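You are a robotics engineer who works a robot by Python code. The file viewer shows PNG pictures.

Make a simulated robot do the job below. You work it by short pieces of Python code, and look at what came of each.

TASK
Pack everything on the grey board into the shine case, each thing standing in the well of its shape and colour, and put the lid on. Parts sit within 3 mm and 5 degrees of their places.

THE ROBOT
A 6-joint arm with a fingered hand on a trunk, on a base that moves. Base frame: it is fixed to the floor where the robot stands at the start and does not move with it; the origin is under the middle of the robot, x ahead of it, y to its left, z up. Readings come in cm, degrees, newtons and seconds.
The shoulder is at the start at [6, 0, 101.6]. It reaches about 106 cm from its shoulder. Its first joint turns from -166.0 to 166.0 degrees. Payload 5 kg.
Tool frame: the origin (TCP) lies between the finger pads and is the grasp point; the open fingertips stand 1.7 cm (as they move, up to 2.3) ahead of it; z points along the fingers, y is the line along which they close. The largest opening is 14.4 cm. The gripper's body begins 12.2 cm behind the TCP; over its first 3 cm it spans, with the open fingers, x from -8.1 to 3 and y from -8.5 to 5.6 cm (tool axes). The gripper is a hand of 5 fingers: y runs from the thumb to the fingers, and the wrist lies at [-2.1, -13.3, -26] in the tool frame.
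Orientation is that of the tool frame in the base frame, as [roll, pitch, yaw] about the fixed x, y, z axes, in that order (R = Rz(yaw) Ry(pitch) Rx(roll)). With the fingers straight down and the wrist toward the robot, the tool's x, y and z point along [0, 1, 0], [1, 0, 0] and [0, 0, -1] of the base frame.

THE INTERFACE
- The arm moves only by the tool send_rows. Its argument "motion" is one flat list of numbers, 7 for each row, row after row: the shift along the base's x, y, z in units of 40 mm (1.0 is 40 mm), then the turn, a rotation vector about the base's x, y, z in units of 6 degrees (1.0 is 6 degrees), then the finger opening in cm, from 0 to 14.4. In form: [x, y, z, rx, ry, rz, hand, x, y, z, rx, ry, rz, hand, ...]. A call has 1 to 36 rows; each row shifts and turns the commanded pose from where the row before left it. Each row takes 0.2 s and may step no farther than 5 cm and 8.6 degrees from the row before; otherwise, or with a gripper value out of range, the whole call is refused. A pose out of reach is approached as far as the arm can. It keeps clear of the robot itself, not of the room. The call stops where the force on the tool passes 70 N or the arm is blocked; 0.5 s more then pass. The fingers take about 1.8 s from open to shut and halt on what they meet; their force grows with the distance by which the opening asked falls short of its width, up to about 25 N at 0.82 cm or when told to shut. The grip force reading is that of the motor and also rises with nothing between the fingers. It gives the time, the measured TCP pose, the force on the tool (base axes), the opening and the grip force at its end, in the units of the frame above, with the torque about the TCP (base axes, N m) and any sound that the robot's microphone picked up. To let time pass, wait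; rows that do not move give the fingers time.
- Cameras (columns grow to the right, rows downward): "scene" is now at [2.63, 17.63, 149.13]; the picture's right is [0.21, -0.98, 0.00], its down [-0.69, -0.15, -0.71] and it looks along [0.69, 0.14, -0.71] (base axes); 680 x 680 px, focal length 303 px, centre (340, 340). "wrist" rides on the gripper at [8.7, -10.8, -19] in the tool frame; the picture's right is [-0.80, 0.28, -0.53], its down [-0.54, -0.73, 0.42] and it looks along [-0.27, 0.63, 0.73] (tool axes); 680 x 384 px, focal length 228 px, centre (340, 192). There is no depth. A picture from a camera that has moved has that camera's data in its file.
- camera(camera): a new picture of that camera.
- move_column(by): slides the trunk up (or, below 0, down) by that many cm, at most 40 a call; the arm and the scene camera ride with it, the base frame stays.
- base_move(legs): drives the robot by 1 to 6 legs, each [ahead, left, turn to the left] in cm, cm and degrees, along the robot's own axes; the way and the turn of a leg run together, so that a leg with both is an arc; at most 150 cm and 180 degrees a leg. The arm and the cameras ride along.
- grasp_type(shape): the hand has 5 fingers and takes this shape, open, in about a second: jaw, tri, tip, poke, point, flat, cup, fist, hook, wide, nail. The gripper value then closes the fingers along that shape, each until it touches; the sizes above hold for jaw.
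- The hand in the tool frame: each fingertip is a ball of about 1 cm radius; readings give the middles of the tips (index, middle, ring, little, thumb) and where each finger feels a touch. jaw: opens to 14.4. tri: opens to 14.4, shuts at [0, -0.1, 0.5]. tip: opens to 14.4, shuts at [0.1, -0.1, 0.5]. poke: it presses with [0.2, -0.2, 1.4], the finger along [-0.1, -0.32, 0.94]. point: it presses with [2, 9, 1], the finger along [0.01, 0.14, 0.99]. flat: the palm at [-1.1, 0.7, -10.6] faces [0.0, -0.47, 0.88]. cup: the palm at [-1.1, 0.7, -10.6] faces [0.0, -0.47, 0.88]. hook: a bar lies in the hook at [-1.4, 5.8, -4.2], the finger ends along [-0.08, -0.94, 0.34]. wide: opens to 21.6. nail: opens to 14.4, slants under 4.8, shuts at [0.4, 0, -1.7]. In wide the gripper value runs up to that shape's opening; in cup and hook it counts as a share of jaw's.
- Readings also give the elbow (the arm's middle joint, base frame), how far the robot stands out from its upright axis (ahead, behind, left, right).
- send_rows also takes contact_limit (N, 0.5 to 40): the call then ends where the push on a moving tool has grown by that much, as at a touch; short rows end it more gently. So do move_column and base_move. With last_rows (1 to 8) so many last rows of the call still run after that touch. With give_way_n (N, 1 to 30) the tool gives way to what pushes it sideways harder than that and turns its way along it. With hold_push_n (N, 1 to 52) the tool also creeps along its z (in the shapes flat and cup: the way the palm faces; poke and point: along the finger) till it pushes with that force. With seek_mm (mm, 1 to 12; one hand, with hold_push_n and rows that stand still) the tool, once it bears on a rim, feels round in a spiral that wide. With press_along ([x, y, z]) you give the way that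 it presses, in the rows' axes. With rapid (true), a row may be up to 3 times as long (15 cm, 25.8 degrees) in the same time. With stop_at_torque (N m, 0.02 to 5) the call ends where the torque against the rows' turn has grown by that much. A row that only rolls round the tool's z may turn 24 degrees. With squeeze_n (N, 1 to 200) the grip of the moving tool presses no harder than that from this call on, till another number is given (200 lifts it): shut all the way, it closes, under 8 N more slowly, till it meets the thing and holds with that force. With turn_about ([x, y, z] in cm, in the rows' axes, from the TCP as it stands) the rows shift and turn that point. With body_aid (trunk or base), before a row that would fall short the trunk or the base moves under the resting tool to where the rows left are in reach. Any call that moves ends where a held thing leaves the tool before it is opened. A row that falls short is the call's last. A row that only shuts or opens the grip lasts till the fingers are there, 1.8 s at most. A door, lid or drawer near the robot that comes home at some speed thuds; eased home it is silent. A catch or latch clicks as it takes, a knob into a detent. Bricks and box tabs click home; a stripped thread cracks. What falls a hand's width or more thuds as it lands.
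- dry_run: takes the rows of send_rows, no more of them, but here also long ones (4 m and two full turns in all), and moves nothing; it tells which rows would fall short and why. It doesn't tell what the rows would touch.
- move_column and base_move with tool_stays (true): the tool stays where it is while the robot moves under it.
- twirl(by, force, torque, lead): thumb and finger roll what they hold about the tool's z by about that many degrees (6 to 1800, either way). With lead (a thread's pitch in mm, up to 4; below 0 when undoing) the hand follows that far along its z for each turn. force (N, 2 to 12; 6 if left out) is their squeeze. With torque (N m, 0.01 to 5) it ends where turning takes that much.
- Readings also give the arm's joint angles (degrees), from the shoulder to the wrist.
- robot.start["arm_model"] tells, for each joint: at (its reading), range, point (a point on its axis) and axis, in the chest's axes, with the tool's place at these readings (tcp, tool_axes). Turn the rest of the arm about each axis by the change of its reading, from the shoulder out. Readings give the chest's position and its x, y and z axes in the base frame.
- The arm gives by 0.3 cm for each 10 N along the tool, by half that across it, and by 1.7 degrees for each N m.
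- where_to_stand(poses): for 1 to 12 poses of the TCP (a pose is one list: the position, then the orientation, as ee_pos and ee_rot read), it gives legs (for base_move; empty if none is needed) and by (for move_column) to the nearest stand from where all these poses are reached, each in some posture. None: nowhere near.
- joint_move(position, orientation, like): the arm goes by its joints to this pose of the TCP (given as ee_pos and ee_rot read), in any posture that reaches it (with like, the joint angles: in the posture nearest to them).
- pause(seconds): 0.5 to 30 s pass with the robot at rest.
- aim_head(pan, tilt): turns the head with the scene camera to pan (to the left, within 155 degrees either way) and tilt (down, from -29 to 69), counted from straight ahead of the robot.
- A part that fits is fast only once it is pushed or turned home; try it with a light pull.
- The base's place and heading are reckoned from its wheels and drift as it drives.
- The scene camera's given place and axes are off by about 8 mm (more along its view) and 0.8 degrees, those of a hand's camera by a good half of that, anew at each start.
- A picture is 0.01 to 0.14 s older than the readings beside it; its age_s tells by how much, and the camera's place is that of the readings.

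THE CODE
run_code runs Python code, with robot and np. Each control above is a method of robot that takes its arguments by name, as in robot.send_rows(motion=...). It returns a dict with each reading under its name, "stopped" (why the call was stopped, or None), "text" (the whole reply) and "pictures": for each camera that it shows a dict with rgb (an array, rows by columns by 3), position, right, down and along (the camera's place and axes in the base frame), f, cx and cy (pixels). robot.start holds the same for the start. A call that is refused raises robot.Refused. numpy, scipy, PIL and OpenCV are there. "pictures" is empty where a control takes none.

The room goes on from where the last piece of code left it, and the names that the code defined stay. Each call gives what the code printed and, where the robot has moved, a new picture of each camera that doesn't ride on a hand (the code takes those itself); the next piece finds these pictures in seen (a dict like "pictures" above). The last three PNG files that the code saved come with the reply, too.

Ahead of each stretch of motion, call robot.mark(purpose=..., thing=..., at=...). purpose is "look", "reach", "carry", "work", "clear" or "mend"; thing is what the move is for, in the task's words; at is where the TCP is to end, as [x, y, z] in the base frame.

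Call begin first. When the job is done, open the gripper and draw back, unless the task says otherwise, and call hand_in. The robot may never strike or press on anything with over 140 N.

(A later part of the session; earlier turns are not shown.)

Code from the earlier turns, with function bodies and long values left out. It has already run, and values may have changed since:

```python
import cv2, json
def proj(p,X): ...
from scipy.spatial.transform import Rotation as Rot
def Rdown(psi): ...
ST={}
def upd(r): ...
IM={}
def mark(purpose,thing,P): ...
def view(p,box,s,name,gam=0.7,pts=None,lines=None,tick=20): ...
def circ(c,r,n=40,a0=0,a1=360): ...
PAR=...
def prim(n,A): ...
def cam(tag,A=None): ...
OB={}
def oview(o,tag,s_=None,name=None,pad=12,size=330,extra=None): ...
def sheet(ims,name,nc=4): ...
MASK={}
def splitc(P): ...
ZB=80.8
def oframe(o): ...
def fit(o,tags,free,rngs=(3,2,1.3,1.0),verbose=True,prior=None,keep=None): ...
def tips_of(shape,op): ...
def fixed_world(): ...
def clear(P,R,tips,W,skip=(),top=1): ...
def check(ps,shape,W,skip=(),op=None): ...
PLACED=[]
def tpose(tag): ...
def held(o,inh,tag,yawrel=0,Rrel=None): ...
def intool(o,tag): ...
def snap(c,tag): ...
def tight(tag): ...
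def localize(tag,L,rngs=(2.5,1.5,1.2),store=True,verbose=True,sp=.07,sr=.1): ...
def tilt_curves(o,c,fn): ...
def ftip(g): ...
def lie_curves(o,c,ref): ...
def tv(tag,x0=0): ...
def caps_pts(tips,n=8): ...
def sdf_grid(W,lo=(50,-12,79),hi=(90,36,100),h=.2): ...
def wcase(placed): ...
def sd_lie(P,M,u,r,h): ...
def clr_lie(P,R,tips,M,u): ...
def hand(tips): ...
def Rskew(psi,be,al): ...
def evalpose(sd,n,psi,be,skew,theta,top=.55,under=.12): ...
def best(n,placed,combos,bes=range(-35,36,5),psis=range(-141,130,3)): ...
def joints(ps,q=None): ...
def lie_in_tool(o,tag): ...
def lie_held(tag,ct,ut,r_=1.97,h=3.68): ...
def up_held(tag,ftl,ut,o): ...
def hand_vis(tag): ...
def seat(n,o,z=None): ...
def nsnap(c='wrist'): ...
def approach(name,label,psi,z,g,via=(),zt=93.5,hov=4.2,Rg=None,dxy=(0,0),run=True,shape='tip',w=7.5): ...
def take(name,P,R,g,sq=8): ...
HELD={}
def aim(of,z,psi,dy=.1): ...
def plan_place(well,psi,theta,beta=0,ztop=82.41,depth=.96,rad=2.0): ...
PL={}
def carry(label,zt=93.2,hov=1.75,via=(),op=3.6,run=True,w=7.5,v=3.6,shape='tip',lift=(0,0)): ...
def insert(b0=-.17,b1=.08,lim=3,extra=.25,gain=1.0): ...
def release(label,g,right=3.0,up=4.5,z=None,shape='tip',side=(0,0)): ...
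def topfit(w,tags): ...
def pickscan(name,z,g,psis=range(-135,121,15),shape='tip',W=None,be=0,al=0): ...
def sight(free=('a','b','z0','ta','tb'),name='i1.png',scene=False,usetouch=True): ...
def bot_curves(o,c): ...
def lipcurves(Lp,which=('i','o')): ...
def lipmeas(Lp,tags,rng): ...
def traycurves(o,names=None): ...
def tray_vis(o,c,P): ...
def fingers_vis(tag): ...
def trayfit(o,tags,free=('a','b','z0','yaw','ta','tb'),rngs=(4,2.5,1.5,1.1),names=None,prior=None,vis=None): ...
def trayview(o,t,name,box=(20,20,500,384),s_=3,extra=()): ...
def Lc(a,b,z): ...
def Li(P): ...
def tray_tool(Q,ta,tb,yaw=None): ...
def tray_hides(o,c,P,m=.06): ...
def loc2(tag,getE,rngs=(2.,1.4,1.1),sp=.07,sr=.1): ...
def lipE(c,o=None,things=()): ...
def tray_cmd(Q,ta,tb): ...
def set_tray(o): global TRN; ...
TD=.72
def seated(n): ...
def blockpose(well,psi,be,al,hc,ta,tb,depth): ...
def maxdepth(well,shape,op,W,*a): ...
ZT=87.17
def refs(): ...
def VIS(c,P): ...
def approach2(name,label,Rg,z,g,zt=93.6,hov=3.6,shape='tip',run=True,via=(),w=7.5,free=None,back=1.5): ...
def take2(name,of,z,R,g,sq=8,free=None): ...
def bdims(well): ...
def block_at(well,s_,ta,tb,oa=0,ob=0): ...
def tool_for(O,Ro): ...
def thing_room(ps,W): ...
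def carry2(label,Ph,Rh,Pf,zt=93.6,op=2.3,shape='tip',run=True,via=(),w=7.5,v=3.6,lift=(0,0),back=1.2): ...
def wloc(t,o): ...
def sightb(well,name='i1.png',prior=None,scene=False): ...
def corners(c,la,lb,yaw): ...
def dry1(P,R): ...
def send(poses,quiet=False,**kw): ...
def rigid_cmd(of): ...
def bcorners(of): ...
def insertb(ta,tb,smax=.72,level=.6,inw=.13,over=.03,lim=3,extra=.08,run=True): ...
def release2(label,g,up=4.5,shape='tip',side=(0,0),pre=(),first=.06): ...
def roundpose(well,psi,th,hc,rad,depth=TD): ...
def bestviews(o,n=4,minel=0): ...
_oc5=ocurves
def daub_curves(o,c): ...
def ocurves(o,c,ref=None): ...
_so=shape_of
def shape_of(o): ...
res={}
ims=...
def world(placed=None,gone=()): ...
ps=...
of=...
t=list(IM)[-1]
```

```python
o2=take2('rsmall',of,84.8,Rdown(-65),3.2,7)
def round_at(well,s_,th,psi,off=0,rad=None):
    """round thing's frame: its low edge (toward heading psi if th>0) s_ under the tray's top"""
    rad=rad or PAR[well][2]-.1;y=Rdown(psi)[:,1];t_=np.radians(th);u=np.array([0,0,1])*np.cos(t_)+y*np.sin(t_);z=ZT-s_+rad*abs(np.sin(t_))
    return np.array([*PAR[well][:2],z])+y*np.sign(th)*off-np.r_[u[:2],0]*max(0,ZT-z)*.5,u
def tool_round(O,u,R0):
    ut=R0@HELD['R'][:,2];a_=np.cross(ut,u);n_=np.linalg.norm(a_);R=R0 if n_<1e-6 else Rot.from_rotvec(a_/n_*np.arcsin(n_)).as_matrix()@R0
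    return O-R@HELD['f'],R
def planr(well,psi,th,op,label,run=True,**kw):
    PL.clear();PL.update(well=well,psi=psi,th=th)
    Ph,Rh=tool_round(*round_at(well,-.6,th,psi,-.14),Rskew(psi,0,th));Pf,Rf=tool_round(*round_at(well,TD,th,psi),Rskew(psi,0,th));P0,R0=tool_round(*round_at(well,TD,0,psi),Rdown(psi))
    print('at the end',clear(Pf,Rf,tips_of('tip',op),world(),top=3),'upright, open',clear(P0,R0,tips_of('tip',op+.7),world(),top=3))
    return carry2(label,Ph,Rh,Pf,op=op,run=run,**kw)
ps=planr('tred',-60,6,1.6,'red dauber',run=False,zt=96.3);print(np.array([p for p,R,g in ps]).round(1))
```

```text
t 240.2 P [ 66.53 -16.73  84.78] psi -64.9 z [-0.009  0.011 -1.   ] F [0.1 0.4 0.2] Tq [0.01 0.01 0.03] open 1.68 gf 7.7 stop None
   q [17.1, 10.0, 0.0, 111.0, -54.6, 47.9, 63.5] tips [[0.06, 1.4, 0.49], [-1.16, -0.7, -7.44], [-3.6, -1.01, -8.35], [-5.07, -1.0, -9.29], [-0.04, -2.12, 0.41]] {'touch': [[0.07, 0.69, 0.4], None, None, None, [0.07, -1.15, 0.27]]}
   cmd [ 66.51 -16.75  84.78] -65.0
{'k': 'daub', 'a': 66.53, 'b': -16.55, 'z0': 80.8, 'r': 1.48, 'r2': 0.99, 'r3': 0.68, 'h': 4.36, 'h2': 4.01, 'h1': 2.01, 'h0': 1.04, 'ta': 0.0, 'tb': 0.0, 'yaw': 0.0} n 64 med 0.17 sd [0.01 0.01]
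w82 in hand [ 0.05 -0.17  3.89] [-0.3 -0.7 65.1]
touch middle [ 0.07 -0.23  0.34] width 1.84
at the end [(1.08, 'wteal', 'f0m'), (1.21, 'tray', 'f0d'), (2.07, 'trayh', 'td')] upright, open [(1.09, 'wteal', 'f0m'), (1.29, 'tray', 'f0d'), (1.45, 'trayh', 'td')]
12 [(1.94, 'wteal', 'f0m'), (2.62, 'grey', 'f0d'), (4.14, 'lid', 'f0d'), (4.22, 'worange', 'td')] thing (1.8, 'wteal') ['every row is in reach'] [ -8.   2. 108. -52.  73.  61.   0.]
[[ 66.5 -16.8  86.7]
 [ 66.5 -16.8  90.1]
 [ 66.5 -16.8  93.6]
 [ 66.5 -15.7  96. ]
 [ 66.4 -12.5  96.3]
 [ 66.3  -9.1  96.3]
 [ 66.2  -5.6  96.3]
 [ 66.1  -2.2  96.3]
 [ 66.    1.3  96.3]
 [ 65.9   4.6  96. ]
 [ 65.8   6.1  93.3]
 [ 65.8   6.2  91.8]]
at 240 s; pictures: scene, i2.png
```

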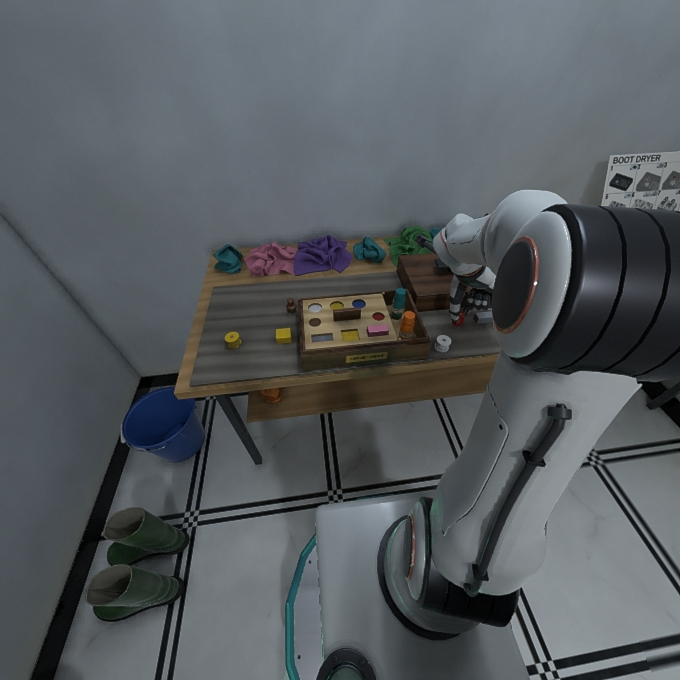

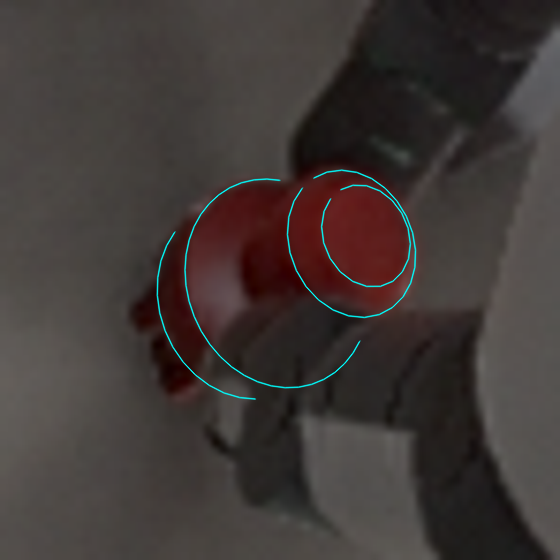

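```python
def sightr(name='i1.png',prior=None,scene=False):
    well=PL['well'];t=nsnap();o=HELD['o'];oh=wloc(t,o);tags=[t]
    if scene:
        ts=nsnap('scene');localize(ts,refs(),sp=.1,sr=.03);tags.append(ts)
    of=fit(oh,tags,['a','b','z0','ta','tb'],prior=prior or dict(a=.2,b=.2,z0=.06,ta=2.5,tb=2.5),keep=lambda c,P:fingers_vis(c['tag'])(c,P))
    f,Rr=intool(of,t);tc=ST['r'].get('touch');dy=0
    if tc and tc[0] and tc[4]:
        m=(np.array(tc[0])+tc[4])/2;ax=Rr[:,2];dy=m[1]-(f+ax*(m[2]-f[2])/ax[2])[1];f=f+[0,.25*dy,0]
    print(t,'in hand',f.round(2),'was',HELD['f'].round(2),'touch dy %.2f'%dy,'axis',Rr[:,2].round(3),'tool-cmd',(tpose(t)[0]-ST['C']).round(2))
    HELD.update(f=f,R=Rr);of=held(o,f,t,Rrel=Rr);PL.update(of=of,tag=t);print('from the well',np.round([of['a']-PAR[well][0],of['b']-PAR[well][1],of['z0']-ZT],2),{k:round(of[k],1) for k in('ta','tb')})
    sheet([oview(of,k,size=600,pad=20,extra=[(proj(cam(k),l),(255,255,0)) for l in splitc(prim(well,PAR)[0])]) for k in tags],name,len(tags));return of
r=planr('tred',-60,6,1.6,'red dauber',zt=96.0);of=sightr(scene=True)
```

```text
at the end [(1.08, 'wteal', 'f0m'), (1.21, 'tray', 'f0d'), (2.07, 'trayh', 'td')] upright, open [(1.09, 'wteal', 'f0m'), (1.29, 'tray', 'f0d'), (1.45, 'trayh', 'td')]
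12 [(1.94, 'wteal', 'f0m'), (2.62, 'grey', 'f0d'), (3.96, 'worange', 'td'), (4.13, 'lid', 'f0d')] thing (1.62, 'wteal') ['every row is in reach'] [ -8.   2. 108. -52.  73.  61.   0.]
t 243.1 P [65.95  6.33 91.77] psi -59.9 z [-0.067  0.102 -0.993] F [-0.7 -0.1 -0.3] Tq [ 0.03  0.02 -0.01] open 1.67 gf 7.1 stop None
   q [-7.6, 2.8, 0.0, 107.3, -52.2, 72.8, 60.7] tips [[0.2, 1.44, 0.48], [-1.16, -0.3, -8.28], [-3.57, -0.69, -9.29], [-5.12, -0.77, -10.0], [-0.04, -2.12, 0.41]] {'touch': [[0.08, 0.74, 0.45], None, None, None, [0.16, -1.24, 0.29]]}
   cmd [65.87  6.23 91.77] -60.0
w83 d [ 0.17  0.01 -0.02 -0.05  0.02 -0.01] n 143 med 0.12
s84 d [ 0.02  0.06  0.01  0.01 -0.    0.  ] n 190 med 0.11
{'k': 'daub', 'a': 65.63, 'b': 7.1, 'z0': 87.97, 'r': 1.48, 'r2': 0.99, 'r3': 0.68, 'h': 4.36, 'h2': 4.01, 'h1': 2.01, 'h0': 1.04, 'ta': 8.17, 'tb': 4.52, 'yaw': 5.04} n 133 med 0.18 sd [0.02 0.03 0.03 0.59 0.45]
w83 in hand [ 0.15 -0.37  3.86] was [ 0.05 -0.17  3.89] touch dy -0.04 axis [-0.012  0.042 -0.999] tool-cmd [ 0.07  0.1  -0.01]
from the well [-0.01  0.46  0.8 ] {'ta': 8.2, 'tb': 4.5}
at 243 s; pictures: scene, i1.png
```

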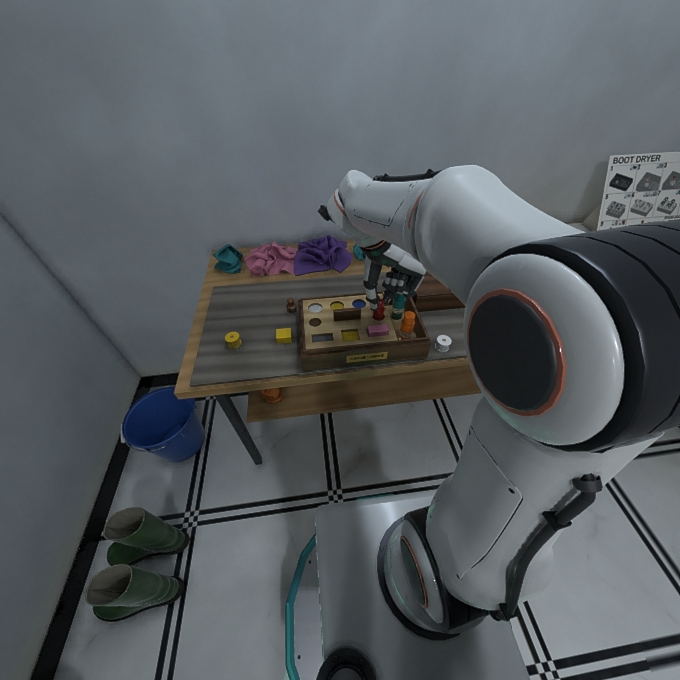

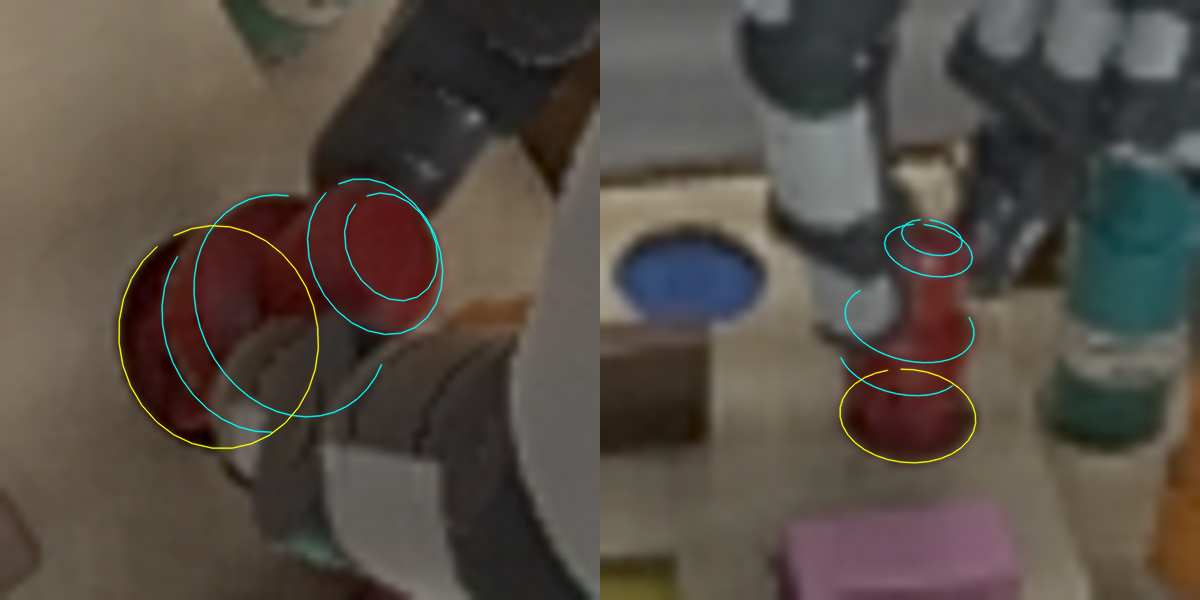

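```python
o82=fit(o2,['w82'],['a','b','ta','tb'],prior=dict(a=.3,b=.3,ta=4,tb=4),keep=fingers_vis('w82'));f82,R82=intool(o82,'w82');print(f82.round(2),R82[:,2].round(3))
o83=fit(PL['of'],['w83'],['a','b','z0','ta','tb'],prior=dict(a=.3,b=.3,z0=.05,ta=4,tb=4),keep=fingers_vis('w83'));f83,R83=intool(o83,'w83');print(f83.round(2),R83[:,2].round(3))
o84=fit(PL['of'],['s84'],['a','b','ta','tb'],prior=dict(a=.05,b=.3,ta=4,tb=1),keep=fingers_vis('s84'))
ims=[]
box=(285,205,355,275)
for t,o in(('w82',o82),('w83',o83)):
    c=cam(t);ims.append(view(c,box,8,None,gam=.45,tick=0))
ims.append(cv2.resize(view(cam('s84'),(365,295,395,325),18.7,None,gam=.6,tick=0),(560,560)))
for t,o in(('w82',o82),('w83',o83)):
    c=cam(t);ims.append(view(c,box,8,None,gam=.45,tick=0,lines=[proj(c,l[0]) for l in ocurves(o,c)]))
c=cam('s84');O,R=oframe(o83);tt=np.linspace(0,6.283,40);ring=O+np.c_[1.45*np.cos(tt),1.45*np.sin(tt),0*tt]@R.T
ims.append(cv2.resize(view(c,(365,295,395,325),18.7,None,gam=.6,tick=0,lines=[proj(c,l[0]) for l in ocurves(o83,c)]+[proj(c,ring)]),(560,560)))
sheet(ims,'a.png',3)
```

```text
{'k': 'daub', 'a': 66.5, 'b': -16.48, 'z0': 80.8, 'r': 1.48, 'r2': 0.99, 'r3': 0.68, 'h': 4.36, 'h2': 4.01, 'h1': 2.01, 'h0': 1.04, 'ta': 1.14, 'tb': 0.85, 'yaw': 0.0} n 64 med 0.15 sd [0.03 0.04 0.73 0.52]
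[ 0.05 -0.24  3.89] [ 0.003  0.011 -1.   ]
{'k': 'daub', 'a': 65.63, 'b': 7.08, 'z0': 87.94, 'r': 1.48, 'r2': 0.99, 'r3': 0.68, 'h': 4.36, 'h2': 4.01, 'h1': 2.01, 'h0': 1.04, 'ta': 8.2, 'tb': 4.39, 'yaw': 5.04} n 67 med 0.12 sd [0.02 0.05 0.07 0.7  0.49]
[ 0.14 -0.34  3.88] [-0.014  0.041 -0.999]
{'k': 'daub', 'a': 65.63, 'b': 7.12, 'z0': 87.97, 'r': 1.48, 'r2': 0.99, 'r3': 0.68, 'h': 4.36, 'h2': 4.01, 'h1': 2.01, 'h0': 1.04, 'ta': 8.95, 'tb': 4.81, 'yaw': 5.04} n 70 med 0.17 sd [0.04 0.05 1.05 0.67]
at 243 s; pictures: a.png
```

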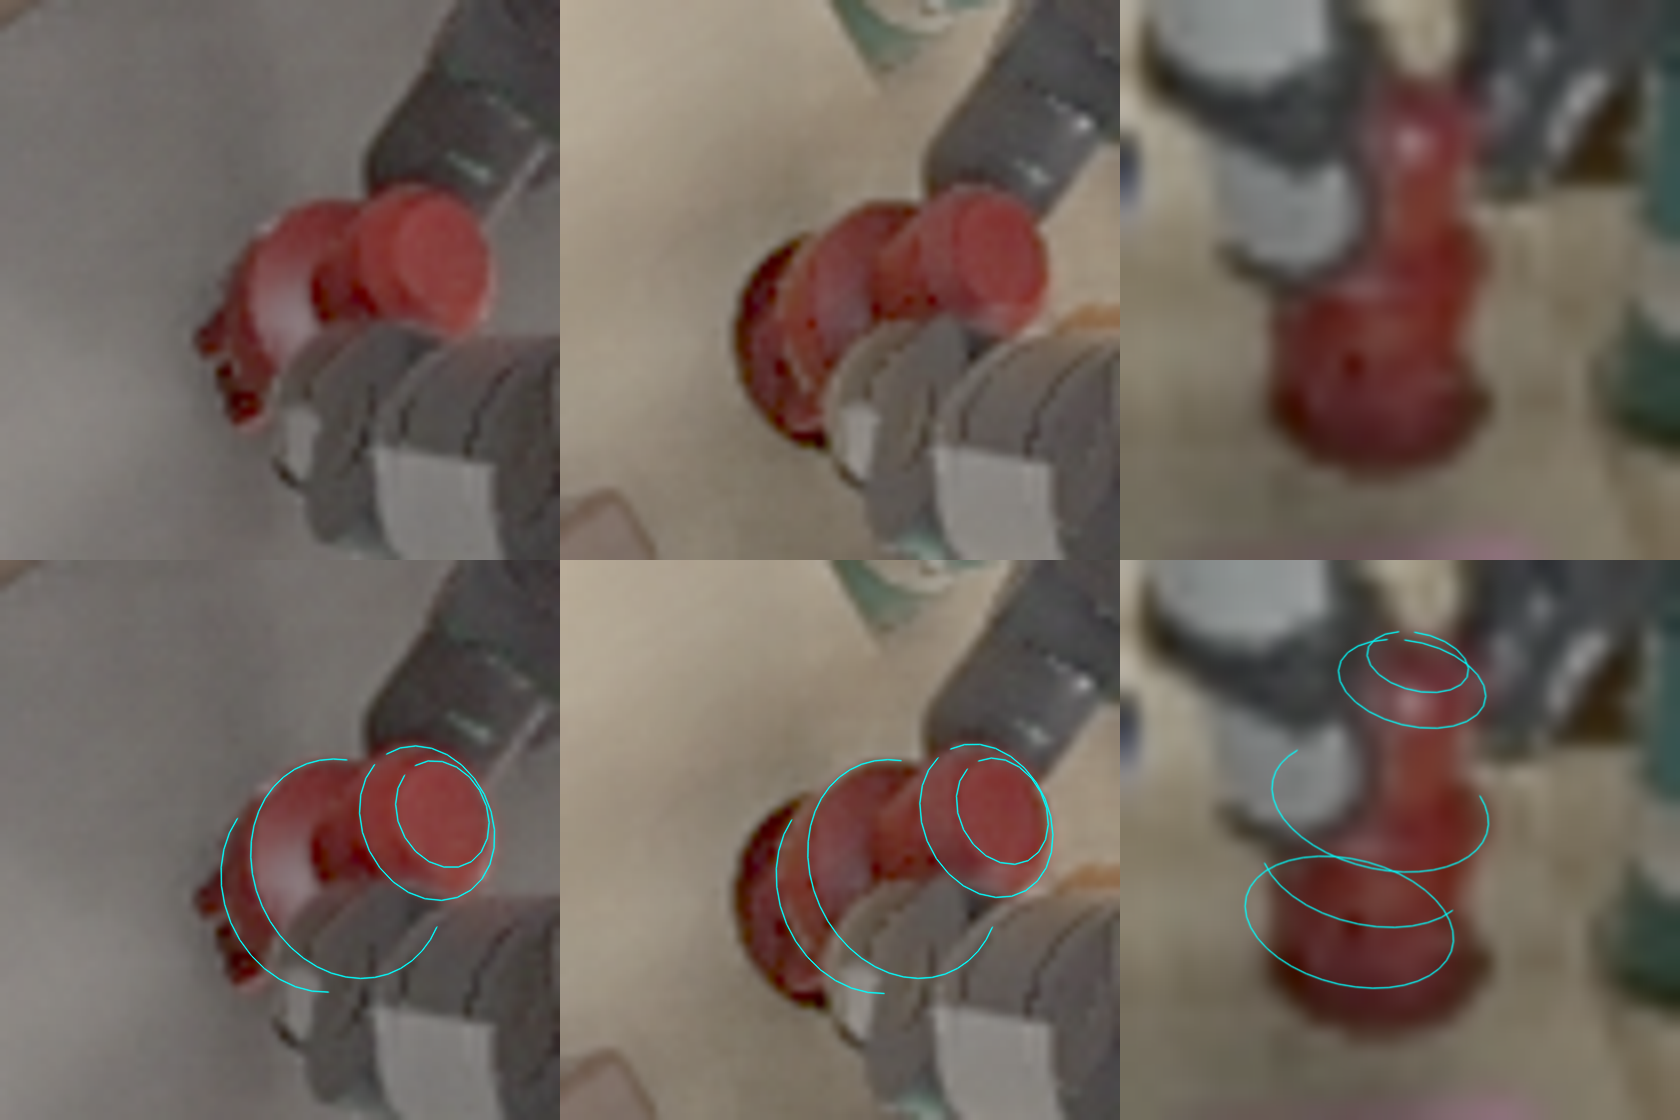

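```python
def setheld(f,ax):
    ax=np.array(ax,float);ax/=np.linalg.norm(ax);a_=np.cross(HELD['R'][:,2],ax);HELD.update(f=np.array(f,float),R=Rot.from_rotvec(a_).as_matrix()@HELD['R']);PL['of']=held(HELD['o'],HELD['f'],PL['tag'],Rrel=HELD['R'])
def insertr(inw=.15,over=.04,lim=2.5,level=1.,extra=.08,smax=None,run=True):
    w,psi,th=PL['well'],PL['psi'],PL['th'];smax=smax or TD;On,Rn=oframe(PL['of']);cmd=rigid_cmd(PL['of']);rad=PAR[w][2]-.1;hh=2*rad*abs(np.sin(np.radians(th)));ps=[]
    def go(s_,t_,off):
        O,u=round_at(w,s_,t_,psi,off);a_=np.cross(Rn[:,2],u);return cmd(O,Rot.from_rotvec(a_).as_matrix()@Rn)
    for s_ in[-.32,-.1]+list(np.arange(.04,smax-.03,.11)): ps.append(go(s_,th,np.interp(s_,[.06,hh,hh+.25],[-inw,over,0])))
    for k,s_ in((level*.33,smax-.02),(level*.67,smax),(level,smax),(level,smax+extra)): ps.append(go(s_,th*(1-k),0))
    if not run: return ps
    r=send(ps,contact_limit=lim);t=nsnap();oh=wloc(t,HELD['o'])
    of=fit(oh,[t],['a','b','z0','ta','tb'],prior=dict(a=.12,b=.12,z0=.1,ta=2.5,tb=2.5),keep=lambda c,P:fingers_vis(t)(c,P)&(P[:,2]>ZT+.05));PL.update(of=of,tag=t)
    O,R=oframe(of);e=rad*np.sqrt(1-R[2,2]**2);print(t,'foot from the well',(O-[*PAR[w][:2],ZT]).round(2),'low edge %.2f high edge %.2f under the rim'%(ZT-O[2]+e,ZT-O[2]-e),'by the tool alone %.2f'%(ZT-oh['z0']))
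    c=cam(t);m=proj(c,np.array([[*PAR[w][:2],ZT+1.3]]))[0].astype(int);box=(m[0]-42,m[1]-42,m[0]+42,m[1]+42)
    sheet([view(c,box,7,None,gam=.5,tick=0,lines=[proj(c,l[0]) for l in ocurves(of,c)]+[(proj(c,l),(255,255,0)) for l in splitc(prim(w,PAR)[0])]),view(c,box,7,None,gam=.5,tick=0)],'i1.png',2);return r
setheld([.1,-.28,3.88],[-.005,.024,-1]);r=insertr()
```

```text
t 246.0 P [65.7   6.37 90.24] psi -60.0 z [ 0.009 -0.019 -1.   ] F [ 0.2 -0.7  0.1] Tq [-0.02  0.01 -0.01] open 1.68 gf 7.2 stop None
   q [-12.2, 1.6, 0.0, 113.4, -62.4, 70.3, 73.7] tips [[0.2, 1.44, 0.48], [-1.16, -0.3, -8.28], [-3.57, -0.69, -9.29], [-5.12, -0.77, -10.0], [0.12, -1.99, 0.38]] {'touch': [[0.07, 0.67, 0.4], None, None, None, [0.17, -1.06, 0.29]]}
   cmd [65.62  6.35 90.26] -60.0
w85 d [ 0.12  0.03  0.05 -0.03  0.03 -0.03] n 130 med 0.12
{'k': 'daub', 'a': 65.71, 'b': 7.53, 'z0': 87.12, 'r': 1.48, 'r2': 0.99, 'r3': 0.68, 'h': 4.36, 'h2': 4.01, 'h1': 2.01, 'h0': 1.04, 'ta': 5.09, 'tb': -0.09, 'yaw': 5.1} n 60 med 0.17 sd [0.04 0.07 0.14 1.12 0.64]
w85 foot from the well [ 0.08  0.88 -0.05] low edge 0.18 high edge -0.08 under the rim by the tool alone 0.79
at 246 s; pictures: scene, i1.png
```

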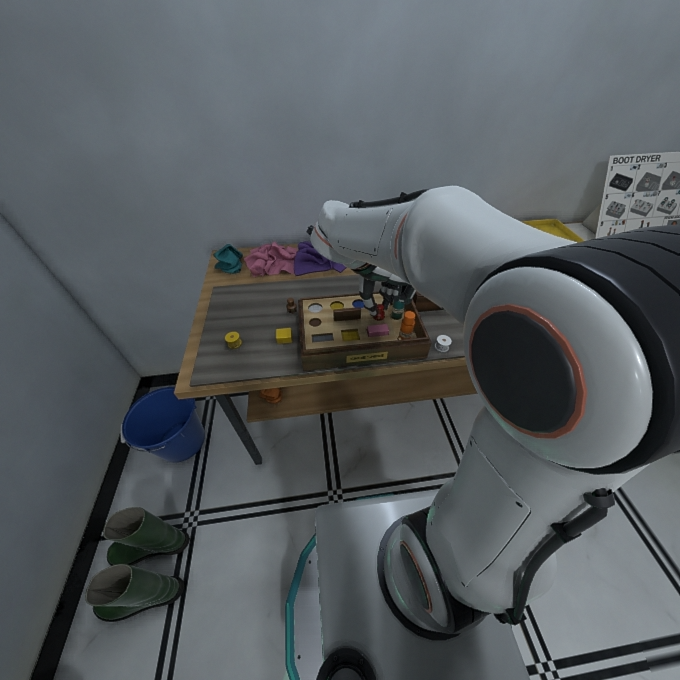

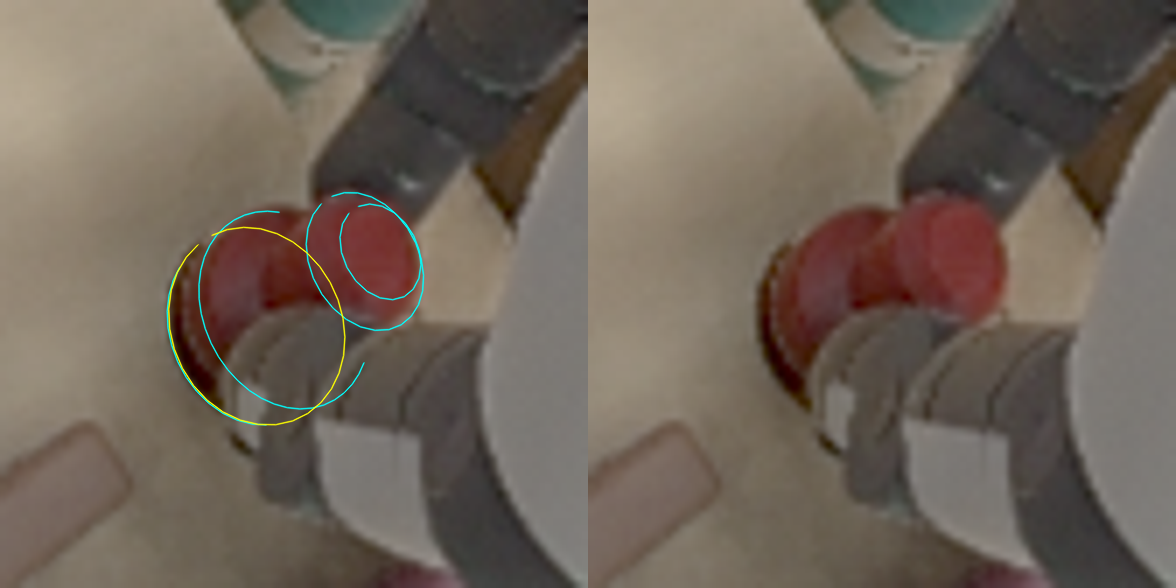

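```python
t=PL['tag'];oh=held(HELD['o'],HELD['f'],t,Rrel=HELD['R']);print({k:round(float(oh[k]),2) for k in('a','b','z0','ta','tb')},PAR['tred'])
ts=nsnap('scene');localize(ts,refs(),sp=.1,sr=.03);c=cam(t);cs_=cam(ts);box=(285,205,355,275)
sheet([view(c,box,8,None,gam=.45,tick=0,lines=[proj(c,l[0]) for l in ocurves(oh,c)]),cv2.resize(view(cs_,(365,295,395,325),18.7,None,gam=.6,tick=0),(560,560)),cv2.resize(view(cs_,(365,295,395,325),18.7,None,gam=.6,tick=0,lines=[proj(cs_,l[0]) for l in ocurves(oh,cs_)]+[(proj(cs_,prim('tred',PAR)[0]),(255,255,0))]),(560,560))],'a.png',3)
```

```text
{'a': 65.63, 'b': 6.65, 'z0': 86.38, 'ta': 0.23, 'tb': -0.2} [65.6379231   6.64701339  1.57149644]
s86 d [ 0.02  0.06  0.02  0.   -0.    0.  ] n 183 med 0.11
at 246 s; pictures: a.png
```

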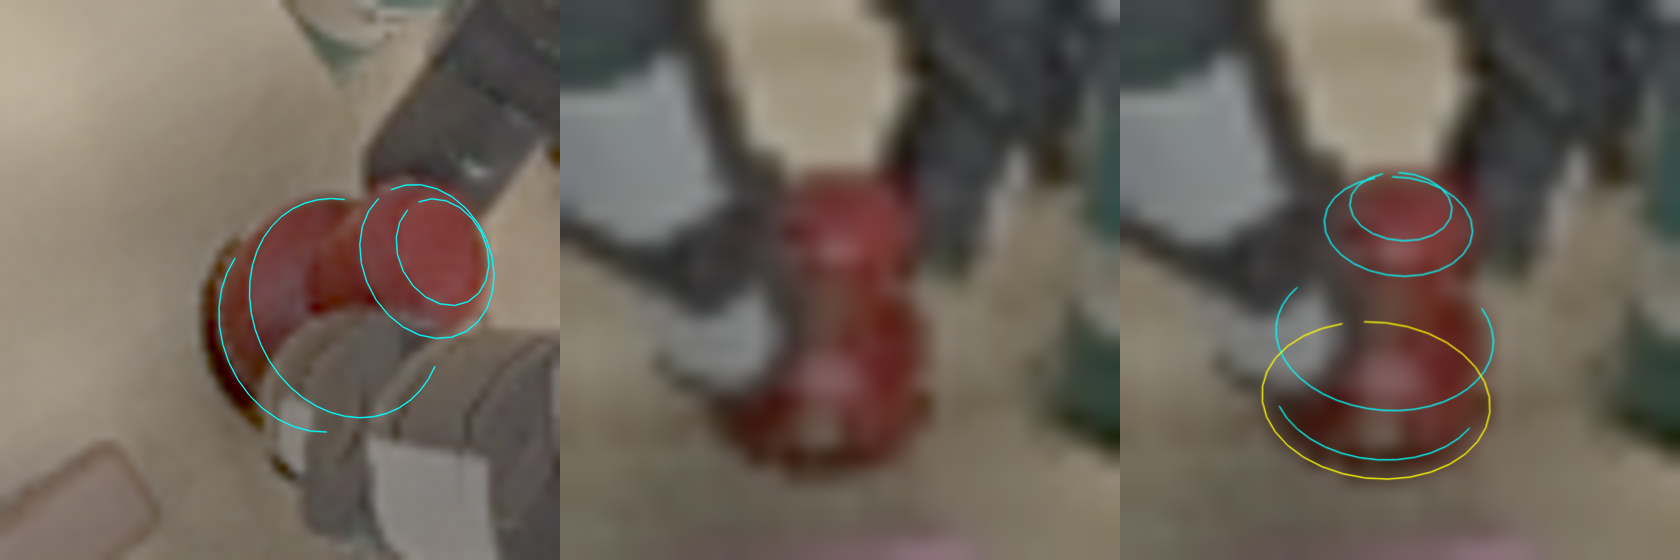

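```python
r=release2('red dauber',2.9,up=4.6,side=(0,-.5),first=0)
OB['grey'].update(h=2.4,la=2.34,lb=4.92)
ps=approach2('grey','grey block',Rdown(-89.5),83.4,6.0,zt=95,hov=3.8,run=False)
```

```text
[(0.86, 'wteal', 'f0m')]
t 249.3 P [65.6   5.8  94.79] psi -60.0 z [ 0.01  -0.018 -1.   ] F [0.6 0.2 0.4] Tq [-0.01 -0.01  0.02] open 2.92 gf 0.0 stop None
   q [-11.5, -0.7, 0.0, 109.2, -61.9, 75.7, 66.4] tips [[0.01, 2.43, 0.56], [-1.18, -0.4, -6.69], [-3.51, -0.96, -7.86], [-5.22, -1.13, -8.76], [0.08, -2.63, 0.36]] {}
   cmd [65.61  5.84 94.85] -60.0
w87 d [-0.03  0.12 -0.01 -0.01  0.06  0.04] n 132 med 0.11
{'k': 'daub', 'a': 65.69, 'b': 6.6, 'z0': 86.22, 'r': 1.48, 'r2': 0.99, 'r3': 0.68, 'h': 4.36, 'h2': 4.01, 'h1': 2.01, 'h0': 1.04, 'ta': 0.34, 'tb': -0.51, 'yaw': 0.2} n 73 med 0.12 sd [0.03 0.07 0.18 0.63 0.48]
seat should be [65.64  6.65 86.45]
11 [(2.17, 'wteal', 'f0d'), (2.35, 'worange', 'td'), (2.55, 'grey', 'f0d'), (2.88, 'tredk', 'td'), (6.37, 'lid', 'f0d')] ['every row is in reach'] [ 20.  18.  97. -60.  68.  71.   0.] at grip [(0.65, 'grey', 'f0d'), (0.75, 'board', 'f0d'), (4.35, 'sblue', 'f0m')]
at 249 s; pictures: scene, i2.png
```

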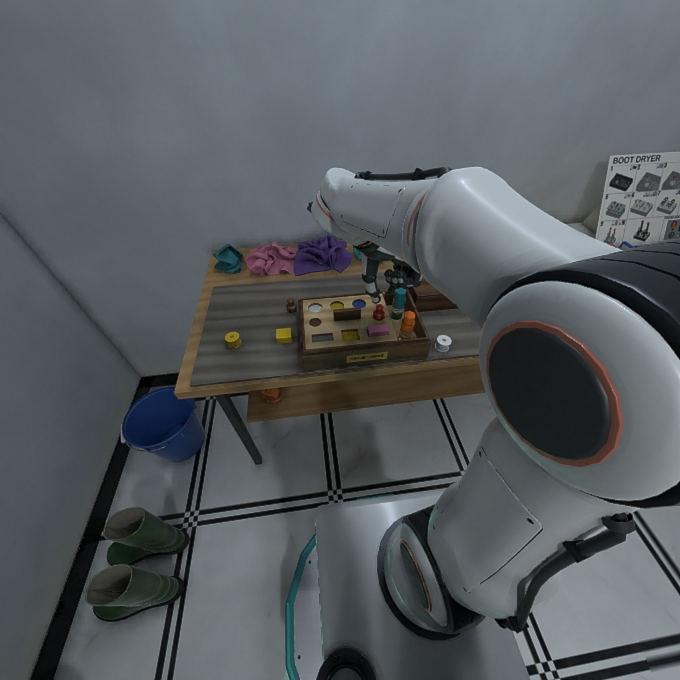

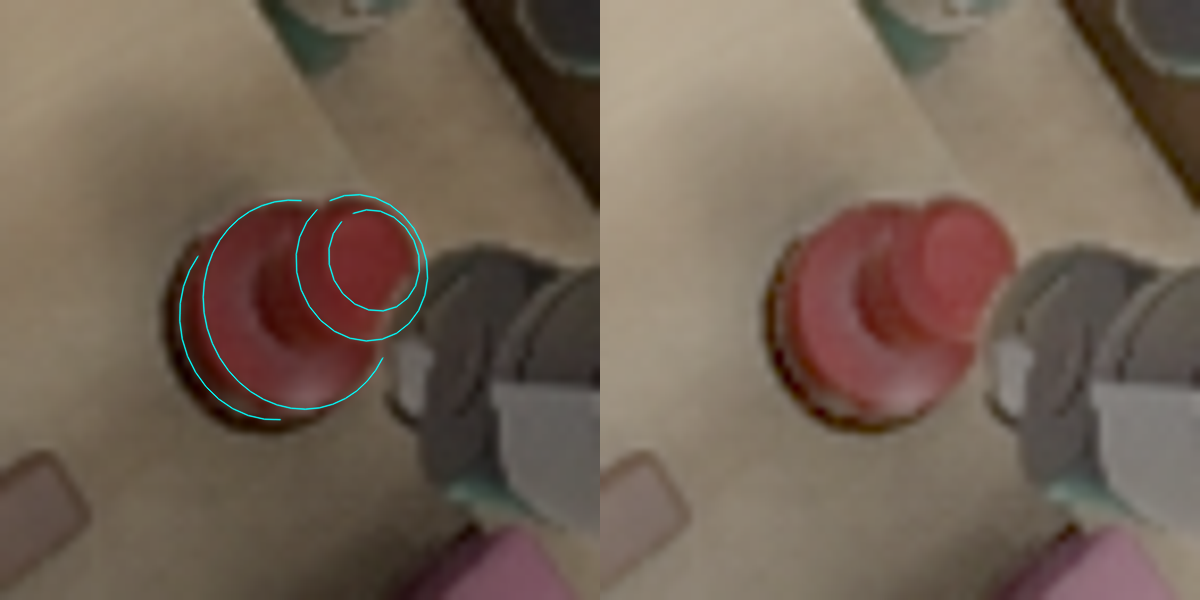

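```python
for ta,tb in((4,6),(4,-6)):
  for d_ in(-4.5,-.6,.7):
    P,R=blockpose('tg',-89.8,0,0,2.1,ta,tb,d_);print('tg',ta,tb,d_,joints([(P,R,0)]*4)[-1],dry1(P,R),clear(P,R,tips_of('tip',5.3),world(),top=3))
print([ (j['range']) for j in robot.start['arm_model']['joints']] if isinstance(robot.start['arm_model'],dict) and 'joints' in robot.start['arm_model'] else robot.start['arm_model'])
of=approach2('grey','grey block',Rdown(-89.5),83.4,6.0,zt=95,hov=3.8)
```

```text
tg 4 6 -4.5 [-28.  14.  90. -67. 119.  77.   0.] every row is in reach [(4.61, 'trayh', 'f0d'), (5.25, 'tray', 'f0d'), (5.76, 'lip_left', 'td')]
tg 4 6 -0.6 [-28.  15.  94. -63. 112.  83.   0.] every row is in reach [(1.35, 'tray', 'f0d'), (1.91, 'lip_left', 'td'), (2.79, 'wall_left', 'td')]
tg 4 6 0.7 [-28.  16.  95. -62. 110.  85.   0.] every row is in reach [(0.05, 'tray', 'f0d'), (0.67, 'lip_left', 'td'), (1.52, 'wall_left', 'td')]
tg 4 -6 -4.5 [-31.   6. 101. -64. 106.  95.   0.] every row is in reach [(4.9, 'trayh', 'f0d'), (5.25, 'tray', 'f0d'), (5.75, 'lip_left', 'td')]
tg 4 -6 -0.6 [-31.   7. 105. -62. 100. 101.   0.] every row is in reach [(1.35, 'tray', 'f0d'), (1.9, 'lip_left', 'td'), (2.78, 'wall_left', 'td')]
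tg 4 -6 0.7 [-31.   8. 106. -61.  98. 102.   0.] every row is in reach [(0.05, 'tray', 'f0d'), (0.66, 'lip_left', 'td'), (1.51, 'wall_left', 'td')]
{'at': [-91.4, -3.74, 0.0, 107.9, -66.45, 95.26, 71.01], 'range': [[-164.0, 164.0], [-84.0, 118.0], [0.0, 0.0], [2.0, 147.0], [-164.0, 164.0], [-164.0, 164.0], [-172.0, 172.0]], 'point': [[6.02, -0.12, -17.14], [6.03, -0.14, 0.02], [6.05, -0.85, 10.61], [6.0, 1.4, 35.58], [5.66, 15.09, 36.18], [5.0, 42.14, 29.39], [9.21, 42.15, 23.8]], 'axis': [[-0.0003, 0.0014, -1.0], [-0.9997, -0.0245, 0.0002], [0.0, 0.0, 0.0], [-0.9997, -0.0245, 0.0002], [-0.0238, 0.9697, -0.2433], [-0.3532, 0.2835, -0.8916], [0.6016, 0.0015, -0.7988]], 'slides': [False, False, False, False, False, False, False], 'tcp': [18.32, 44.32, 3.37], 'tool_axes': [[-0.0001, 1.0, 0.0019], [1.0, 0.0001, -0.0003], [-0.0003, 0.0019, -1.0]]}
11 [(2.17, 'wteal', 'f0d'), (2.35, 'worange', 'td'), (2.55, 'grey', 'f0d'), (2.88, 'tredk', 'td'), (6.37, 'lid', 'f0d')] ['every row is in reach'] [ 20.  18.  97. -60.  68.  71.   0.] at grip [(0.65, 'grey', 'f0d'), (0.75, 'board', 'f0d'), (4.35, 'sblue', 'f0m')]
t 252.0 P [ 66.72 -24.28  87.15] psi -89.6 z [-0.005  0.005 -1.   ] F [ 1.1  0.1 -0.2] Tq [-0.   -0.01  0.  ] open 5.91 gf 0.0 stop None
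   q [20.7, 18.5, 0.0, 96.1, -59.9, 68.3, 70.4] tips [[0.0, 4.03, 0.64], [-1.32, -0.52, -6.67], [-3.51, -0.96, -7.86], [-5.22, -1.13, -8.76], [0.01, -4.06, 0.35]] {}
   cmd [ 66.66 -24.18  87.19] -89.5
{'k': 'rbox', 'a': 66.57, 'b': -24.21, 'lb': 4.92, 'la': 2.34, 'yaw': 0.4, 'h': 2.4, 'z0': 80.8, 'rho': 0.25, 'ins': 0.0} n 46 med 0.10 sd [0.01 0.01 0.45]
w88 moved by [-0.07 -0.07 -0.04] tool-cmd [ 0.   -0.08  0.07]
at 252 s; pictures: scene, i1.png
```

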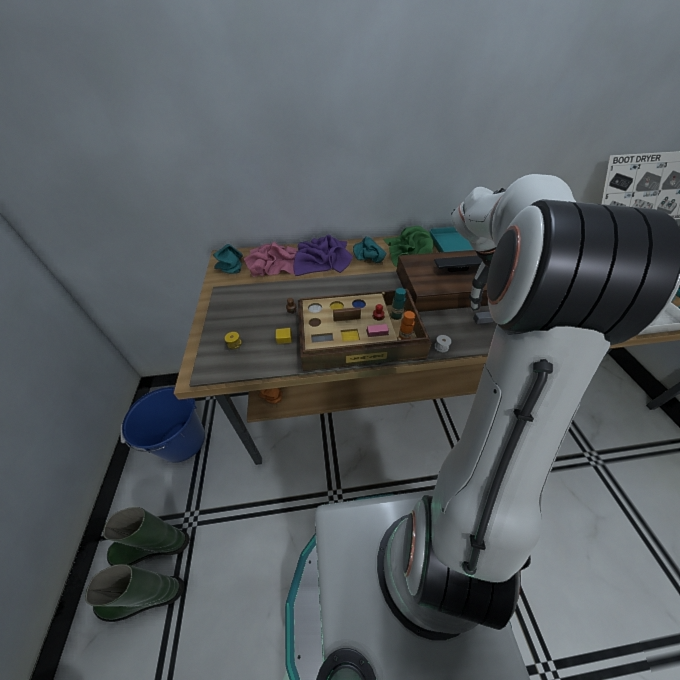

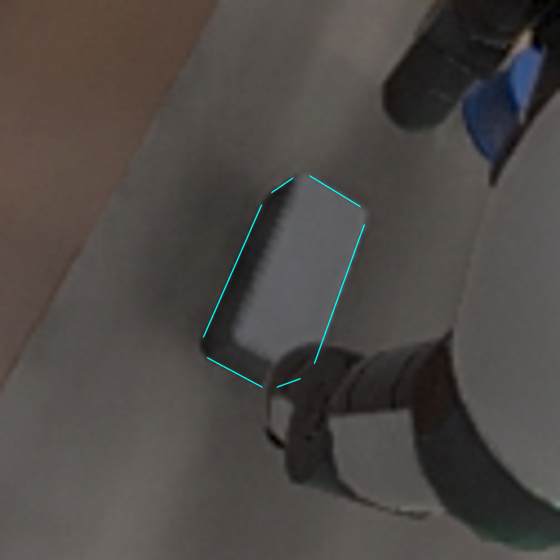

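```python
o2=take2('grey',of,83.33,Rdown(-89.6),5.9,9)
Ph,Rh=tool_for(*block_at('tg',-.6,4,-6,.14,.14));Pf,Rf=tool_for(*block_at('tg',.72,4,-6))
print(clear(Pf,Rf,tips_of('tip',5.3),world(),top=4))
ps=carry2('grey block',Ph,Rh,Pf,op=4.7,zt=95.2,run=False);print(np.array([p for p,R,g in ps]).round(1))
```

```text
t 255.5 P [ 66.58 -24.28  83.35] psi -89.5 z [-0.005  0.005 -1.   ] F [-0.  -1.  -1.2] Tq [0.02 0.04 0.02] open 4.52 gf 8.9 stop None
   q [20.7, 20.7, 0.0, 98.9, -60.8, 63.9, 75.8] tips [[0.02, 3.34, 0.63], [-1.23, -0.59, -7.57], [-3.51, -0.93, -8.53], [-5.1, -1.02, -9.56], [0.04, -3.43, 0.37]] {'touch': [[-0.12, 2.49, 0.63], None, None, None, [0.02, -2.48, 0.4]]}
   cmd [ 66.58 -24.26  83.34] -89.6
{'k': 'rbox', 'a': 66.51, 'b': -24.24, 'lb': 4.92, 'la': 2.34, 'yaw': 0.48, 'h': 2.4, 'z0': 80.8, 'rho': 0.25, 'ins': 0.0} n 41 med 0.09 sd [0.01 0.02 0.39]
w89 in hand [ 0.   -0.03  2.45] [ 0.1 -0.3 90. ]
touch middle [-0.05  0.01  0.52] width 4.97
[(-0.11, 'tray', 'f0d'), (0.5, 'lip_left', 'td'), (1.36, 'wall_left', 'td'), (2.45, 'lip_front', 'f0d')]
19 [(1.23, 'tray', 'f0d'), (1.63, 'board', 'f0d'), (2.0, 'worange', 'f0d'), (3.46, 'tredk', 'f0d'), (4.25, 'tp', 'f0d')] thing (1.38, 'worange') ['every row is in reach'] [-32.   8. 104. -62. 100. 101.   0.]
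[[ 66.6 -24.3  85.2]
 [ 66.6 -24.3  88.7]
 [ 66.6 -24.3  92.1]
 [ 66.5 -23.5  94.7]
 [ 66.  -20.5  95.2]
 [ 65.5 -17.1  95.2]
 [ 65.1 -13.7  95.2]
 [ 64.6 -10.3  95.2]
 [ 64.1  -6.9  95.2]
 [ 63.6  -3.5  95.2]
 [ 63.1  -0.1  95.2]
 [ 62.6   3.3  95.2]
 [ 62.1   6.7  95.2]
 [ 61.6  10.1  95.2]
 [ 61.1  13.5  95.2]
 [ 60.6  16.9  95.2]
 [ 60.2  20.1  94.8]
 [ 60.   21.5  92. ]
 [ 60.   21.6  90.5]]
at 256 s; pictures: scene, i2.png
```

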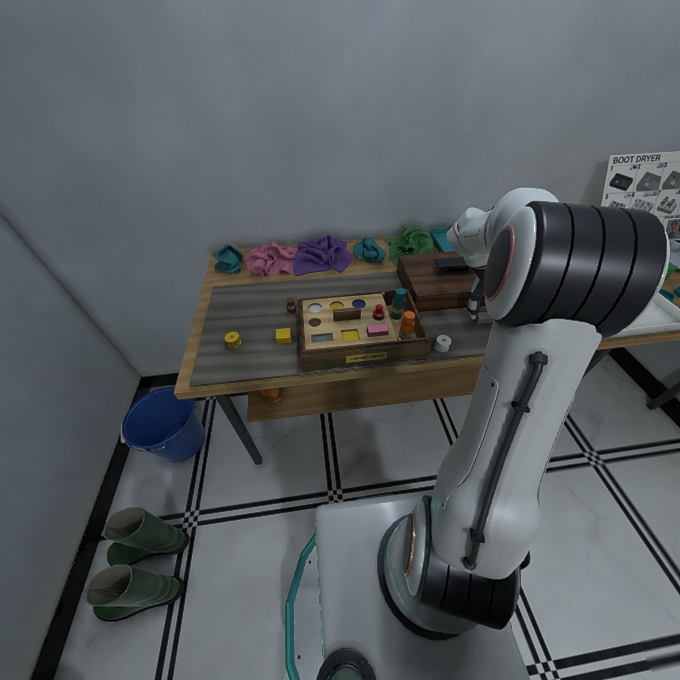

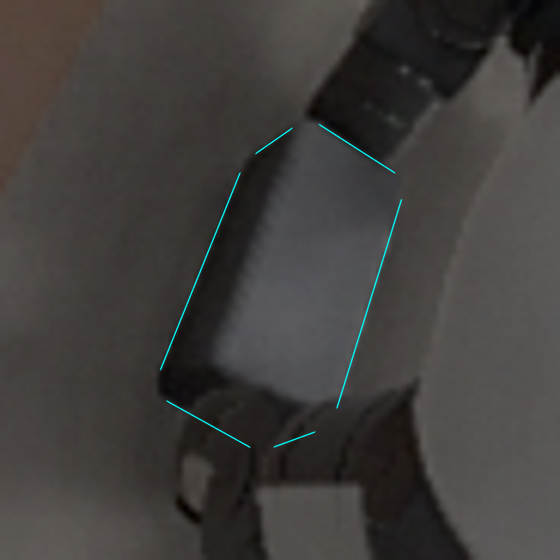

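```python
Ph,Rh=tool_for(*block_at('tg',-.6,3.2,-5.5,.14,.14));Pf,Rf=tool_for(*block_at('tg',.62,3.2,-5.5))
print(clear(Pf,Rf,tips_of('tip',5.3),world(),top=2))
r=carry2('grey block',Ph,Rh,Pf,op=4.7,zt=95.2);of=sightb('tg',prior=dict(a=.15,b=.15,z0=.05,ta=1.,tb=2.,yaw=1.))
```

```text
[(0.0, 'tray', 'f0d'), (0.5, 'lip_left', 'td')]
19 [(1.24, 'tray', 'f0d'), (1.63, 'board', 'f0d'), (2.03, 'worange', 'f0d'), (3.49, 'tredk', 'f0d'), (4.29, 'tp', 'f0d')] thing (1.41, 'worange') ['every row is in reach'] [-32.   9. 104. -62. 101. 100.   0.]
t 260.4 P [59.96 21.58 90.45] psi -89.5 z [ 0.089  0.056 -0.994] F [ 0.2  0.  -0.6] Tq [ 0.01 -0.01  0.01] open 4.51 gf 9.1 stop None
   q [-31.5, 8.6, 0.0, 103.8, -62.3, 101.2, 99.6] tips [[0.02, 3.34, 0.63], [-1.21, -0.38, -8.32], [-3.63, -0.58, -9.16], [-5.22, -0.87, -9.99], [-0.06, -3.3, 0.31]] {'touch': [[0.03, 2.5, 0.55], None, None, None, [-0.11, -2.54, 0.37]]}
   cmd [59.99 21.6  90.45] -89.6
w90 d [ 0.05 -0.    0.01 -0.03 -0.01 -0.08] n 138 med 0.09
{'k': 'rbox', 'a': 60.19, 'b': 21.81, 'lb': 4.92, 'la': 2.34, 'yaw': 0.72, 'h': 2.4, 'z0': 88.04, 'rho': 0.25, 'ins': 0.0, 'ta': 3.11, 'tb': -4.74} n 44 med 0.05 sd [0.02 0.03 0.05 0.43 0.88 0.89]
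w90 in hand [-0.01 -0.02  2.44] was [ 0.   -0.03  2.45] touch dy 0.01 turn in hand [ 0.  -0.6 -0.5] tool-cmd [-0.    0.05  0.01]
from the well [0.1  0.17 0.87] {'yaw': 0.7, 'ta': 3.1, 'tb': -4.7}
at 260 s; pictures: scene, i1.png
```

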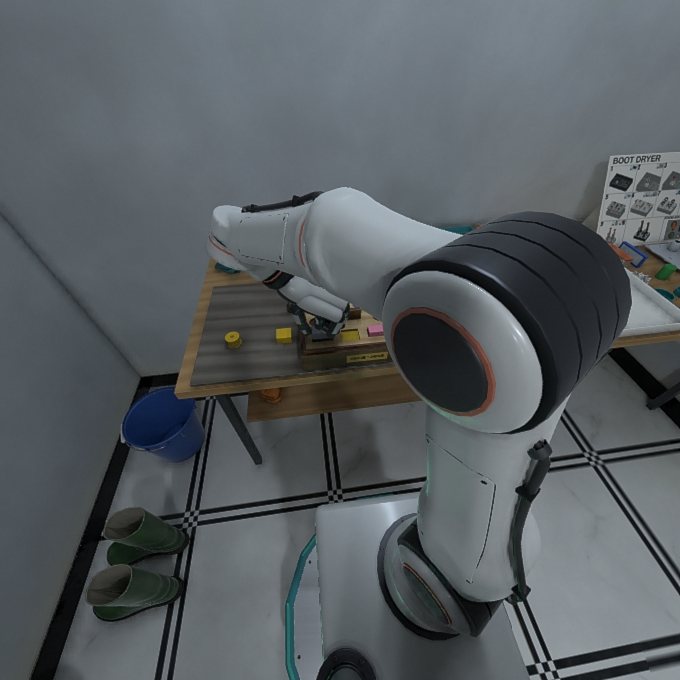

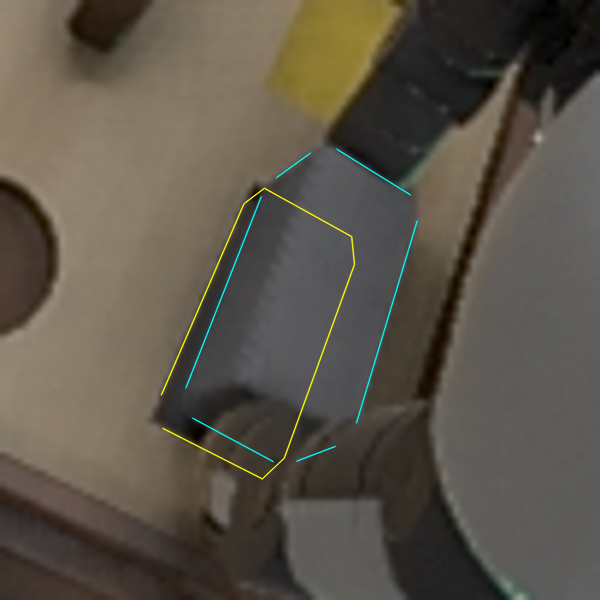

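```python
r=insertb(3.2,-5.5,smax=.64,level=.7)
```

```text
t 263.6 P [60.03 21.57 89.14] psi -90.2 z [ 0.042  0.021 -0.999] F [ 0.1  0.2 -0.6] Tq [-0.06 -0.02  0.03] open 4.47 gf 9.2 stop stopped in row 12: the force on the tool changed by as much as was asked; the commanded pose now lies on the row's line, as far along as the tool got
   q [-31.5, 12.0, 0.0, 101.8, -63.5, 103.9, 97.9] tips [[0.02, 3.34, 0.63], [-1.21, -0.38, -8.32], [-3.63, -0.58, -9.16], [-5.22, -0.87, -9.99], [-0.1, -3.42, 0.44]] {'touch': [[0.02, 2.55, 0.65], None, None, None, [-0.1, -2.5, 0.42]]}
   cmd [59.99 21.51 89.07] -90.3
w91 d [ 0.03  0.05  0.07 -0.03 -0.03  0.03] n 140 med 0.08
{'k': 'rbox', 'a': 60.16, 'b': 21.7, 'lb': 4.92, 'la': 2.34, 'yaw': 0.43, 'h': 2.4, 'z0': 86.67, 'rho': 0.25, 'ins': 0.0, 'ta': 1.21, 'tb': -1.99} n 27 med 0.06 sd [0.04 0.06 0.08 0.66 1.31 0.93]
w91 {'BL': array([ 1.26,  2.57, -0.4 ]), 'FL': array([-1.14,  2.56, -0.49]), 'BR': array([ 1.28, -2.44, -0.51]), 'FR': array([-1.12, -2.44, -0.59])}
at 264 s; pictures: scene, i1.png
```

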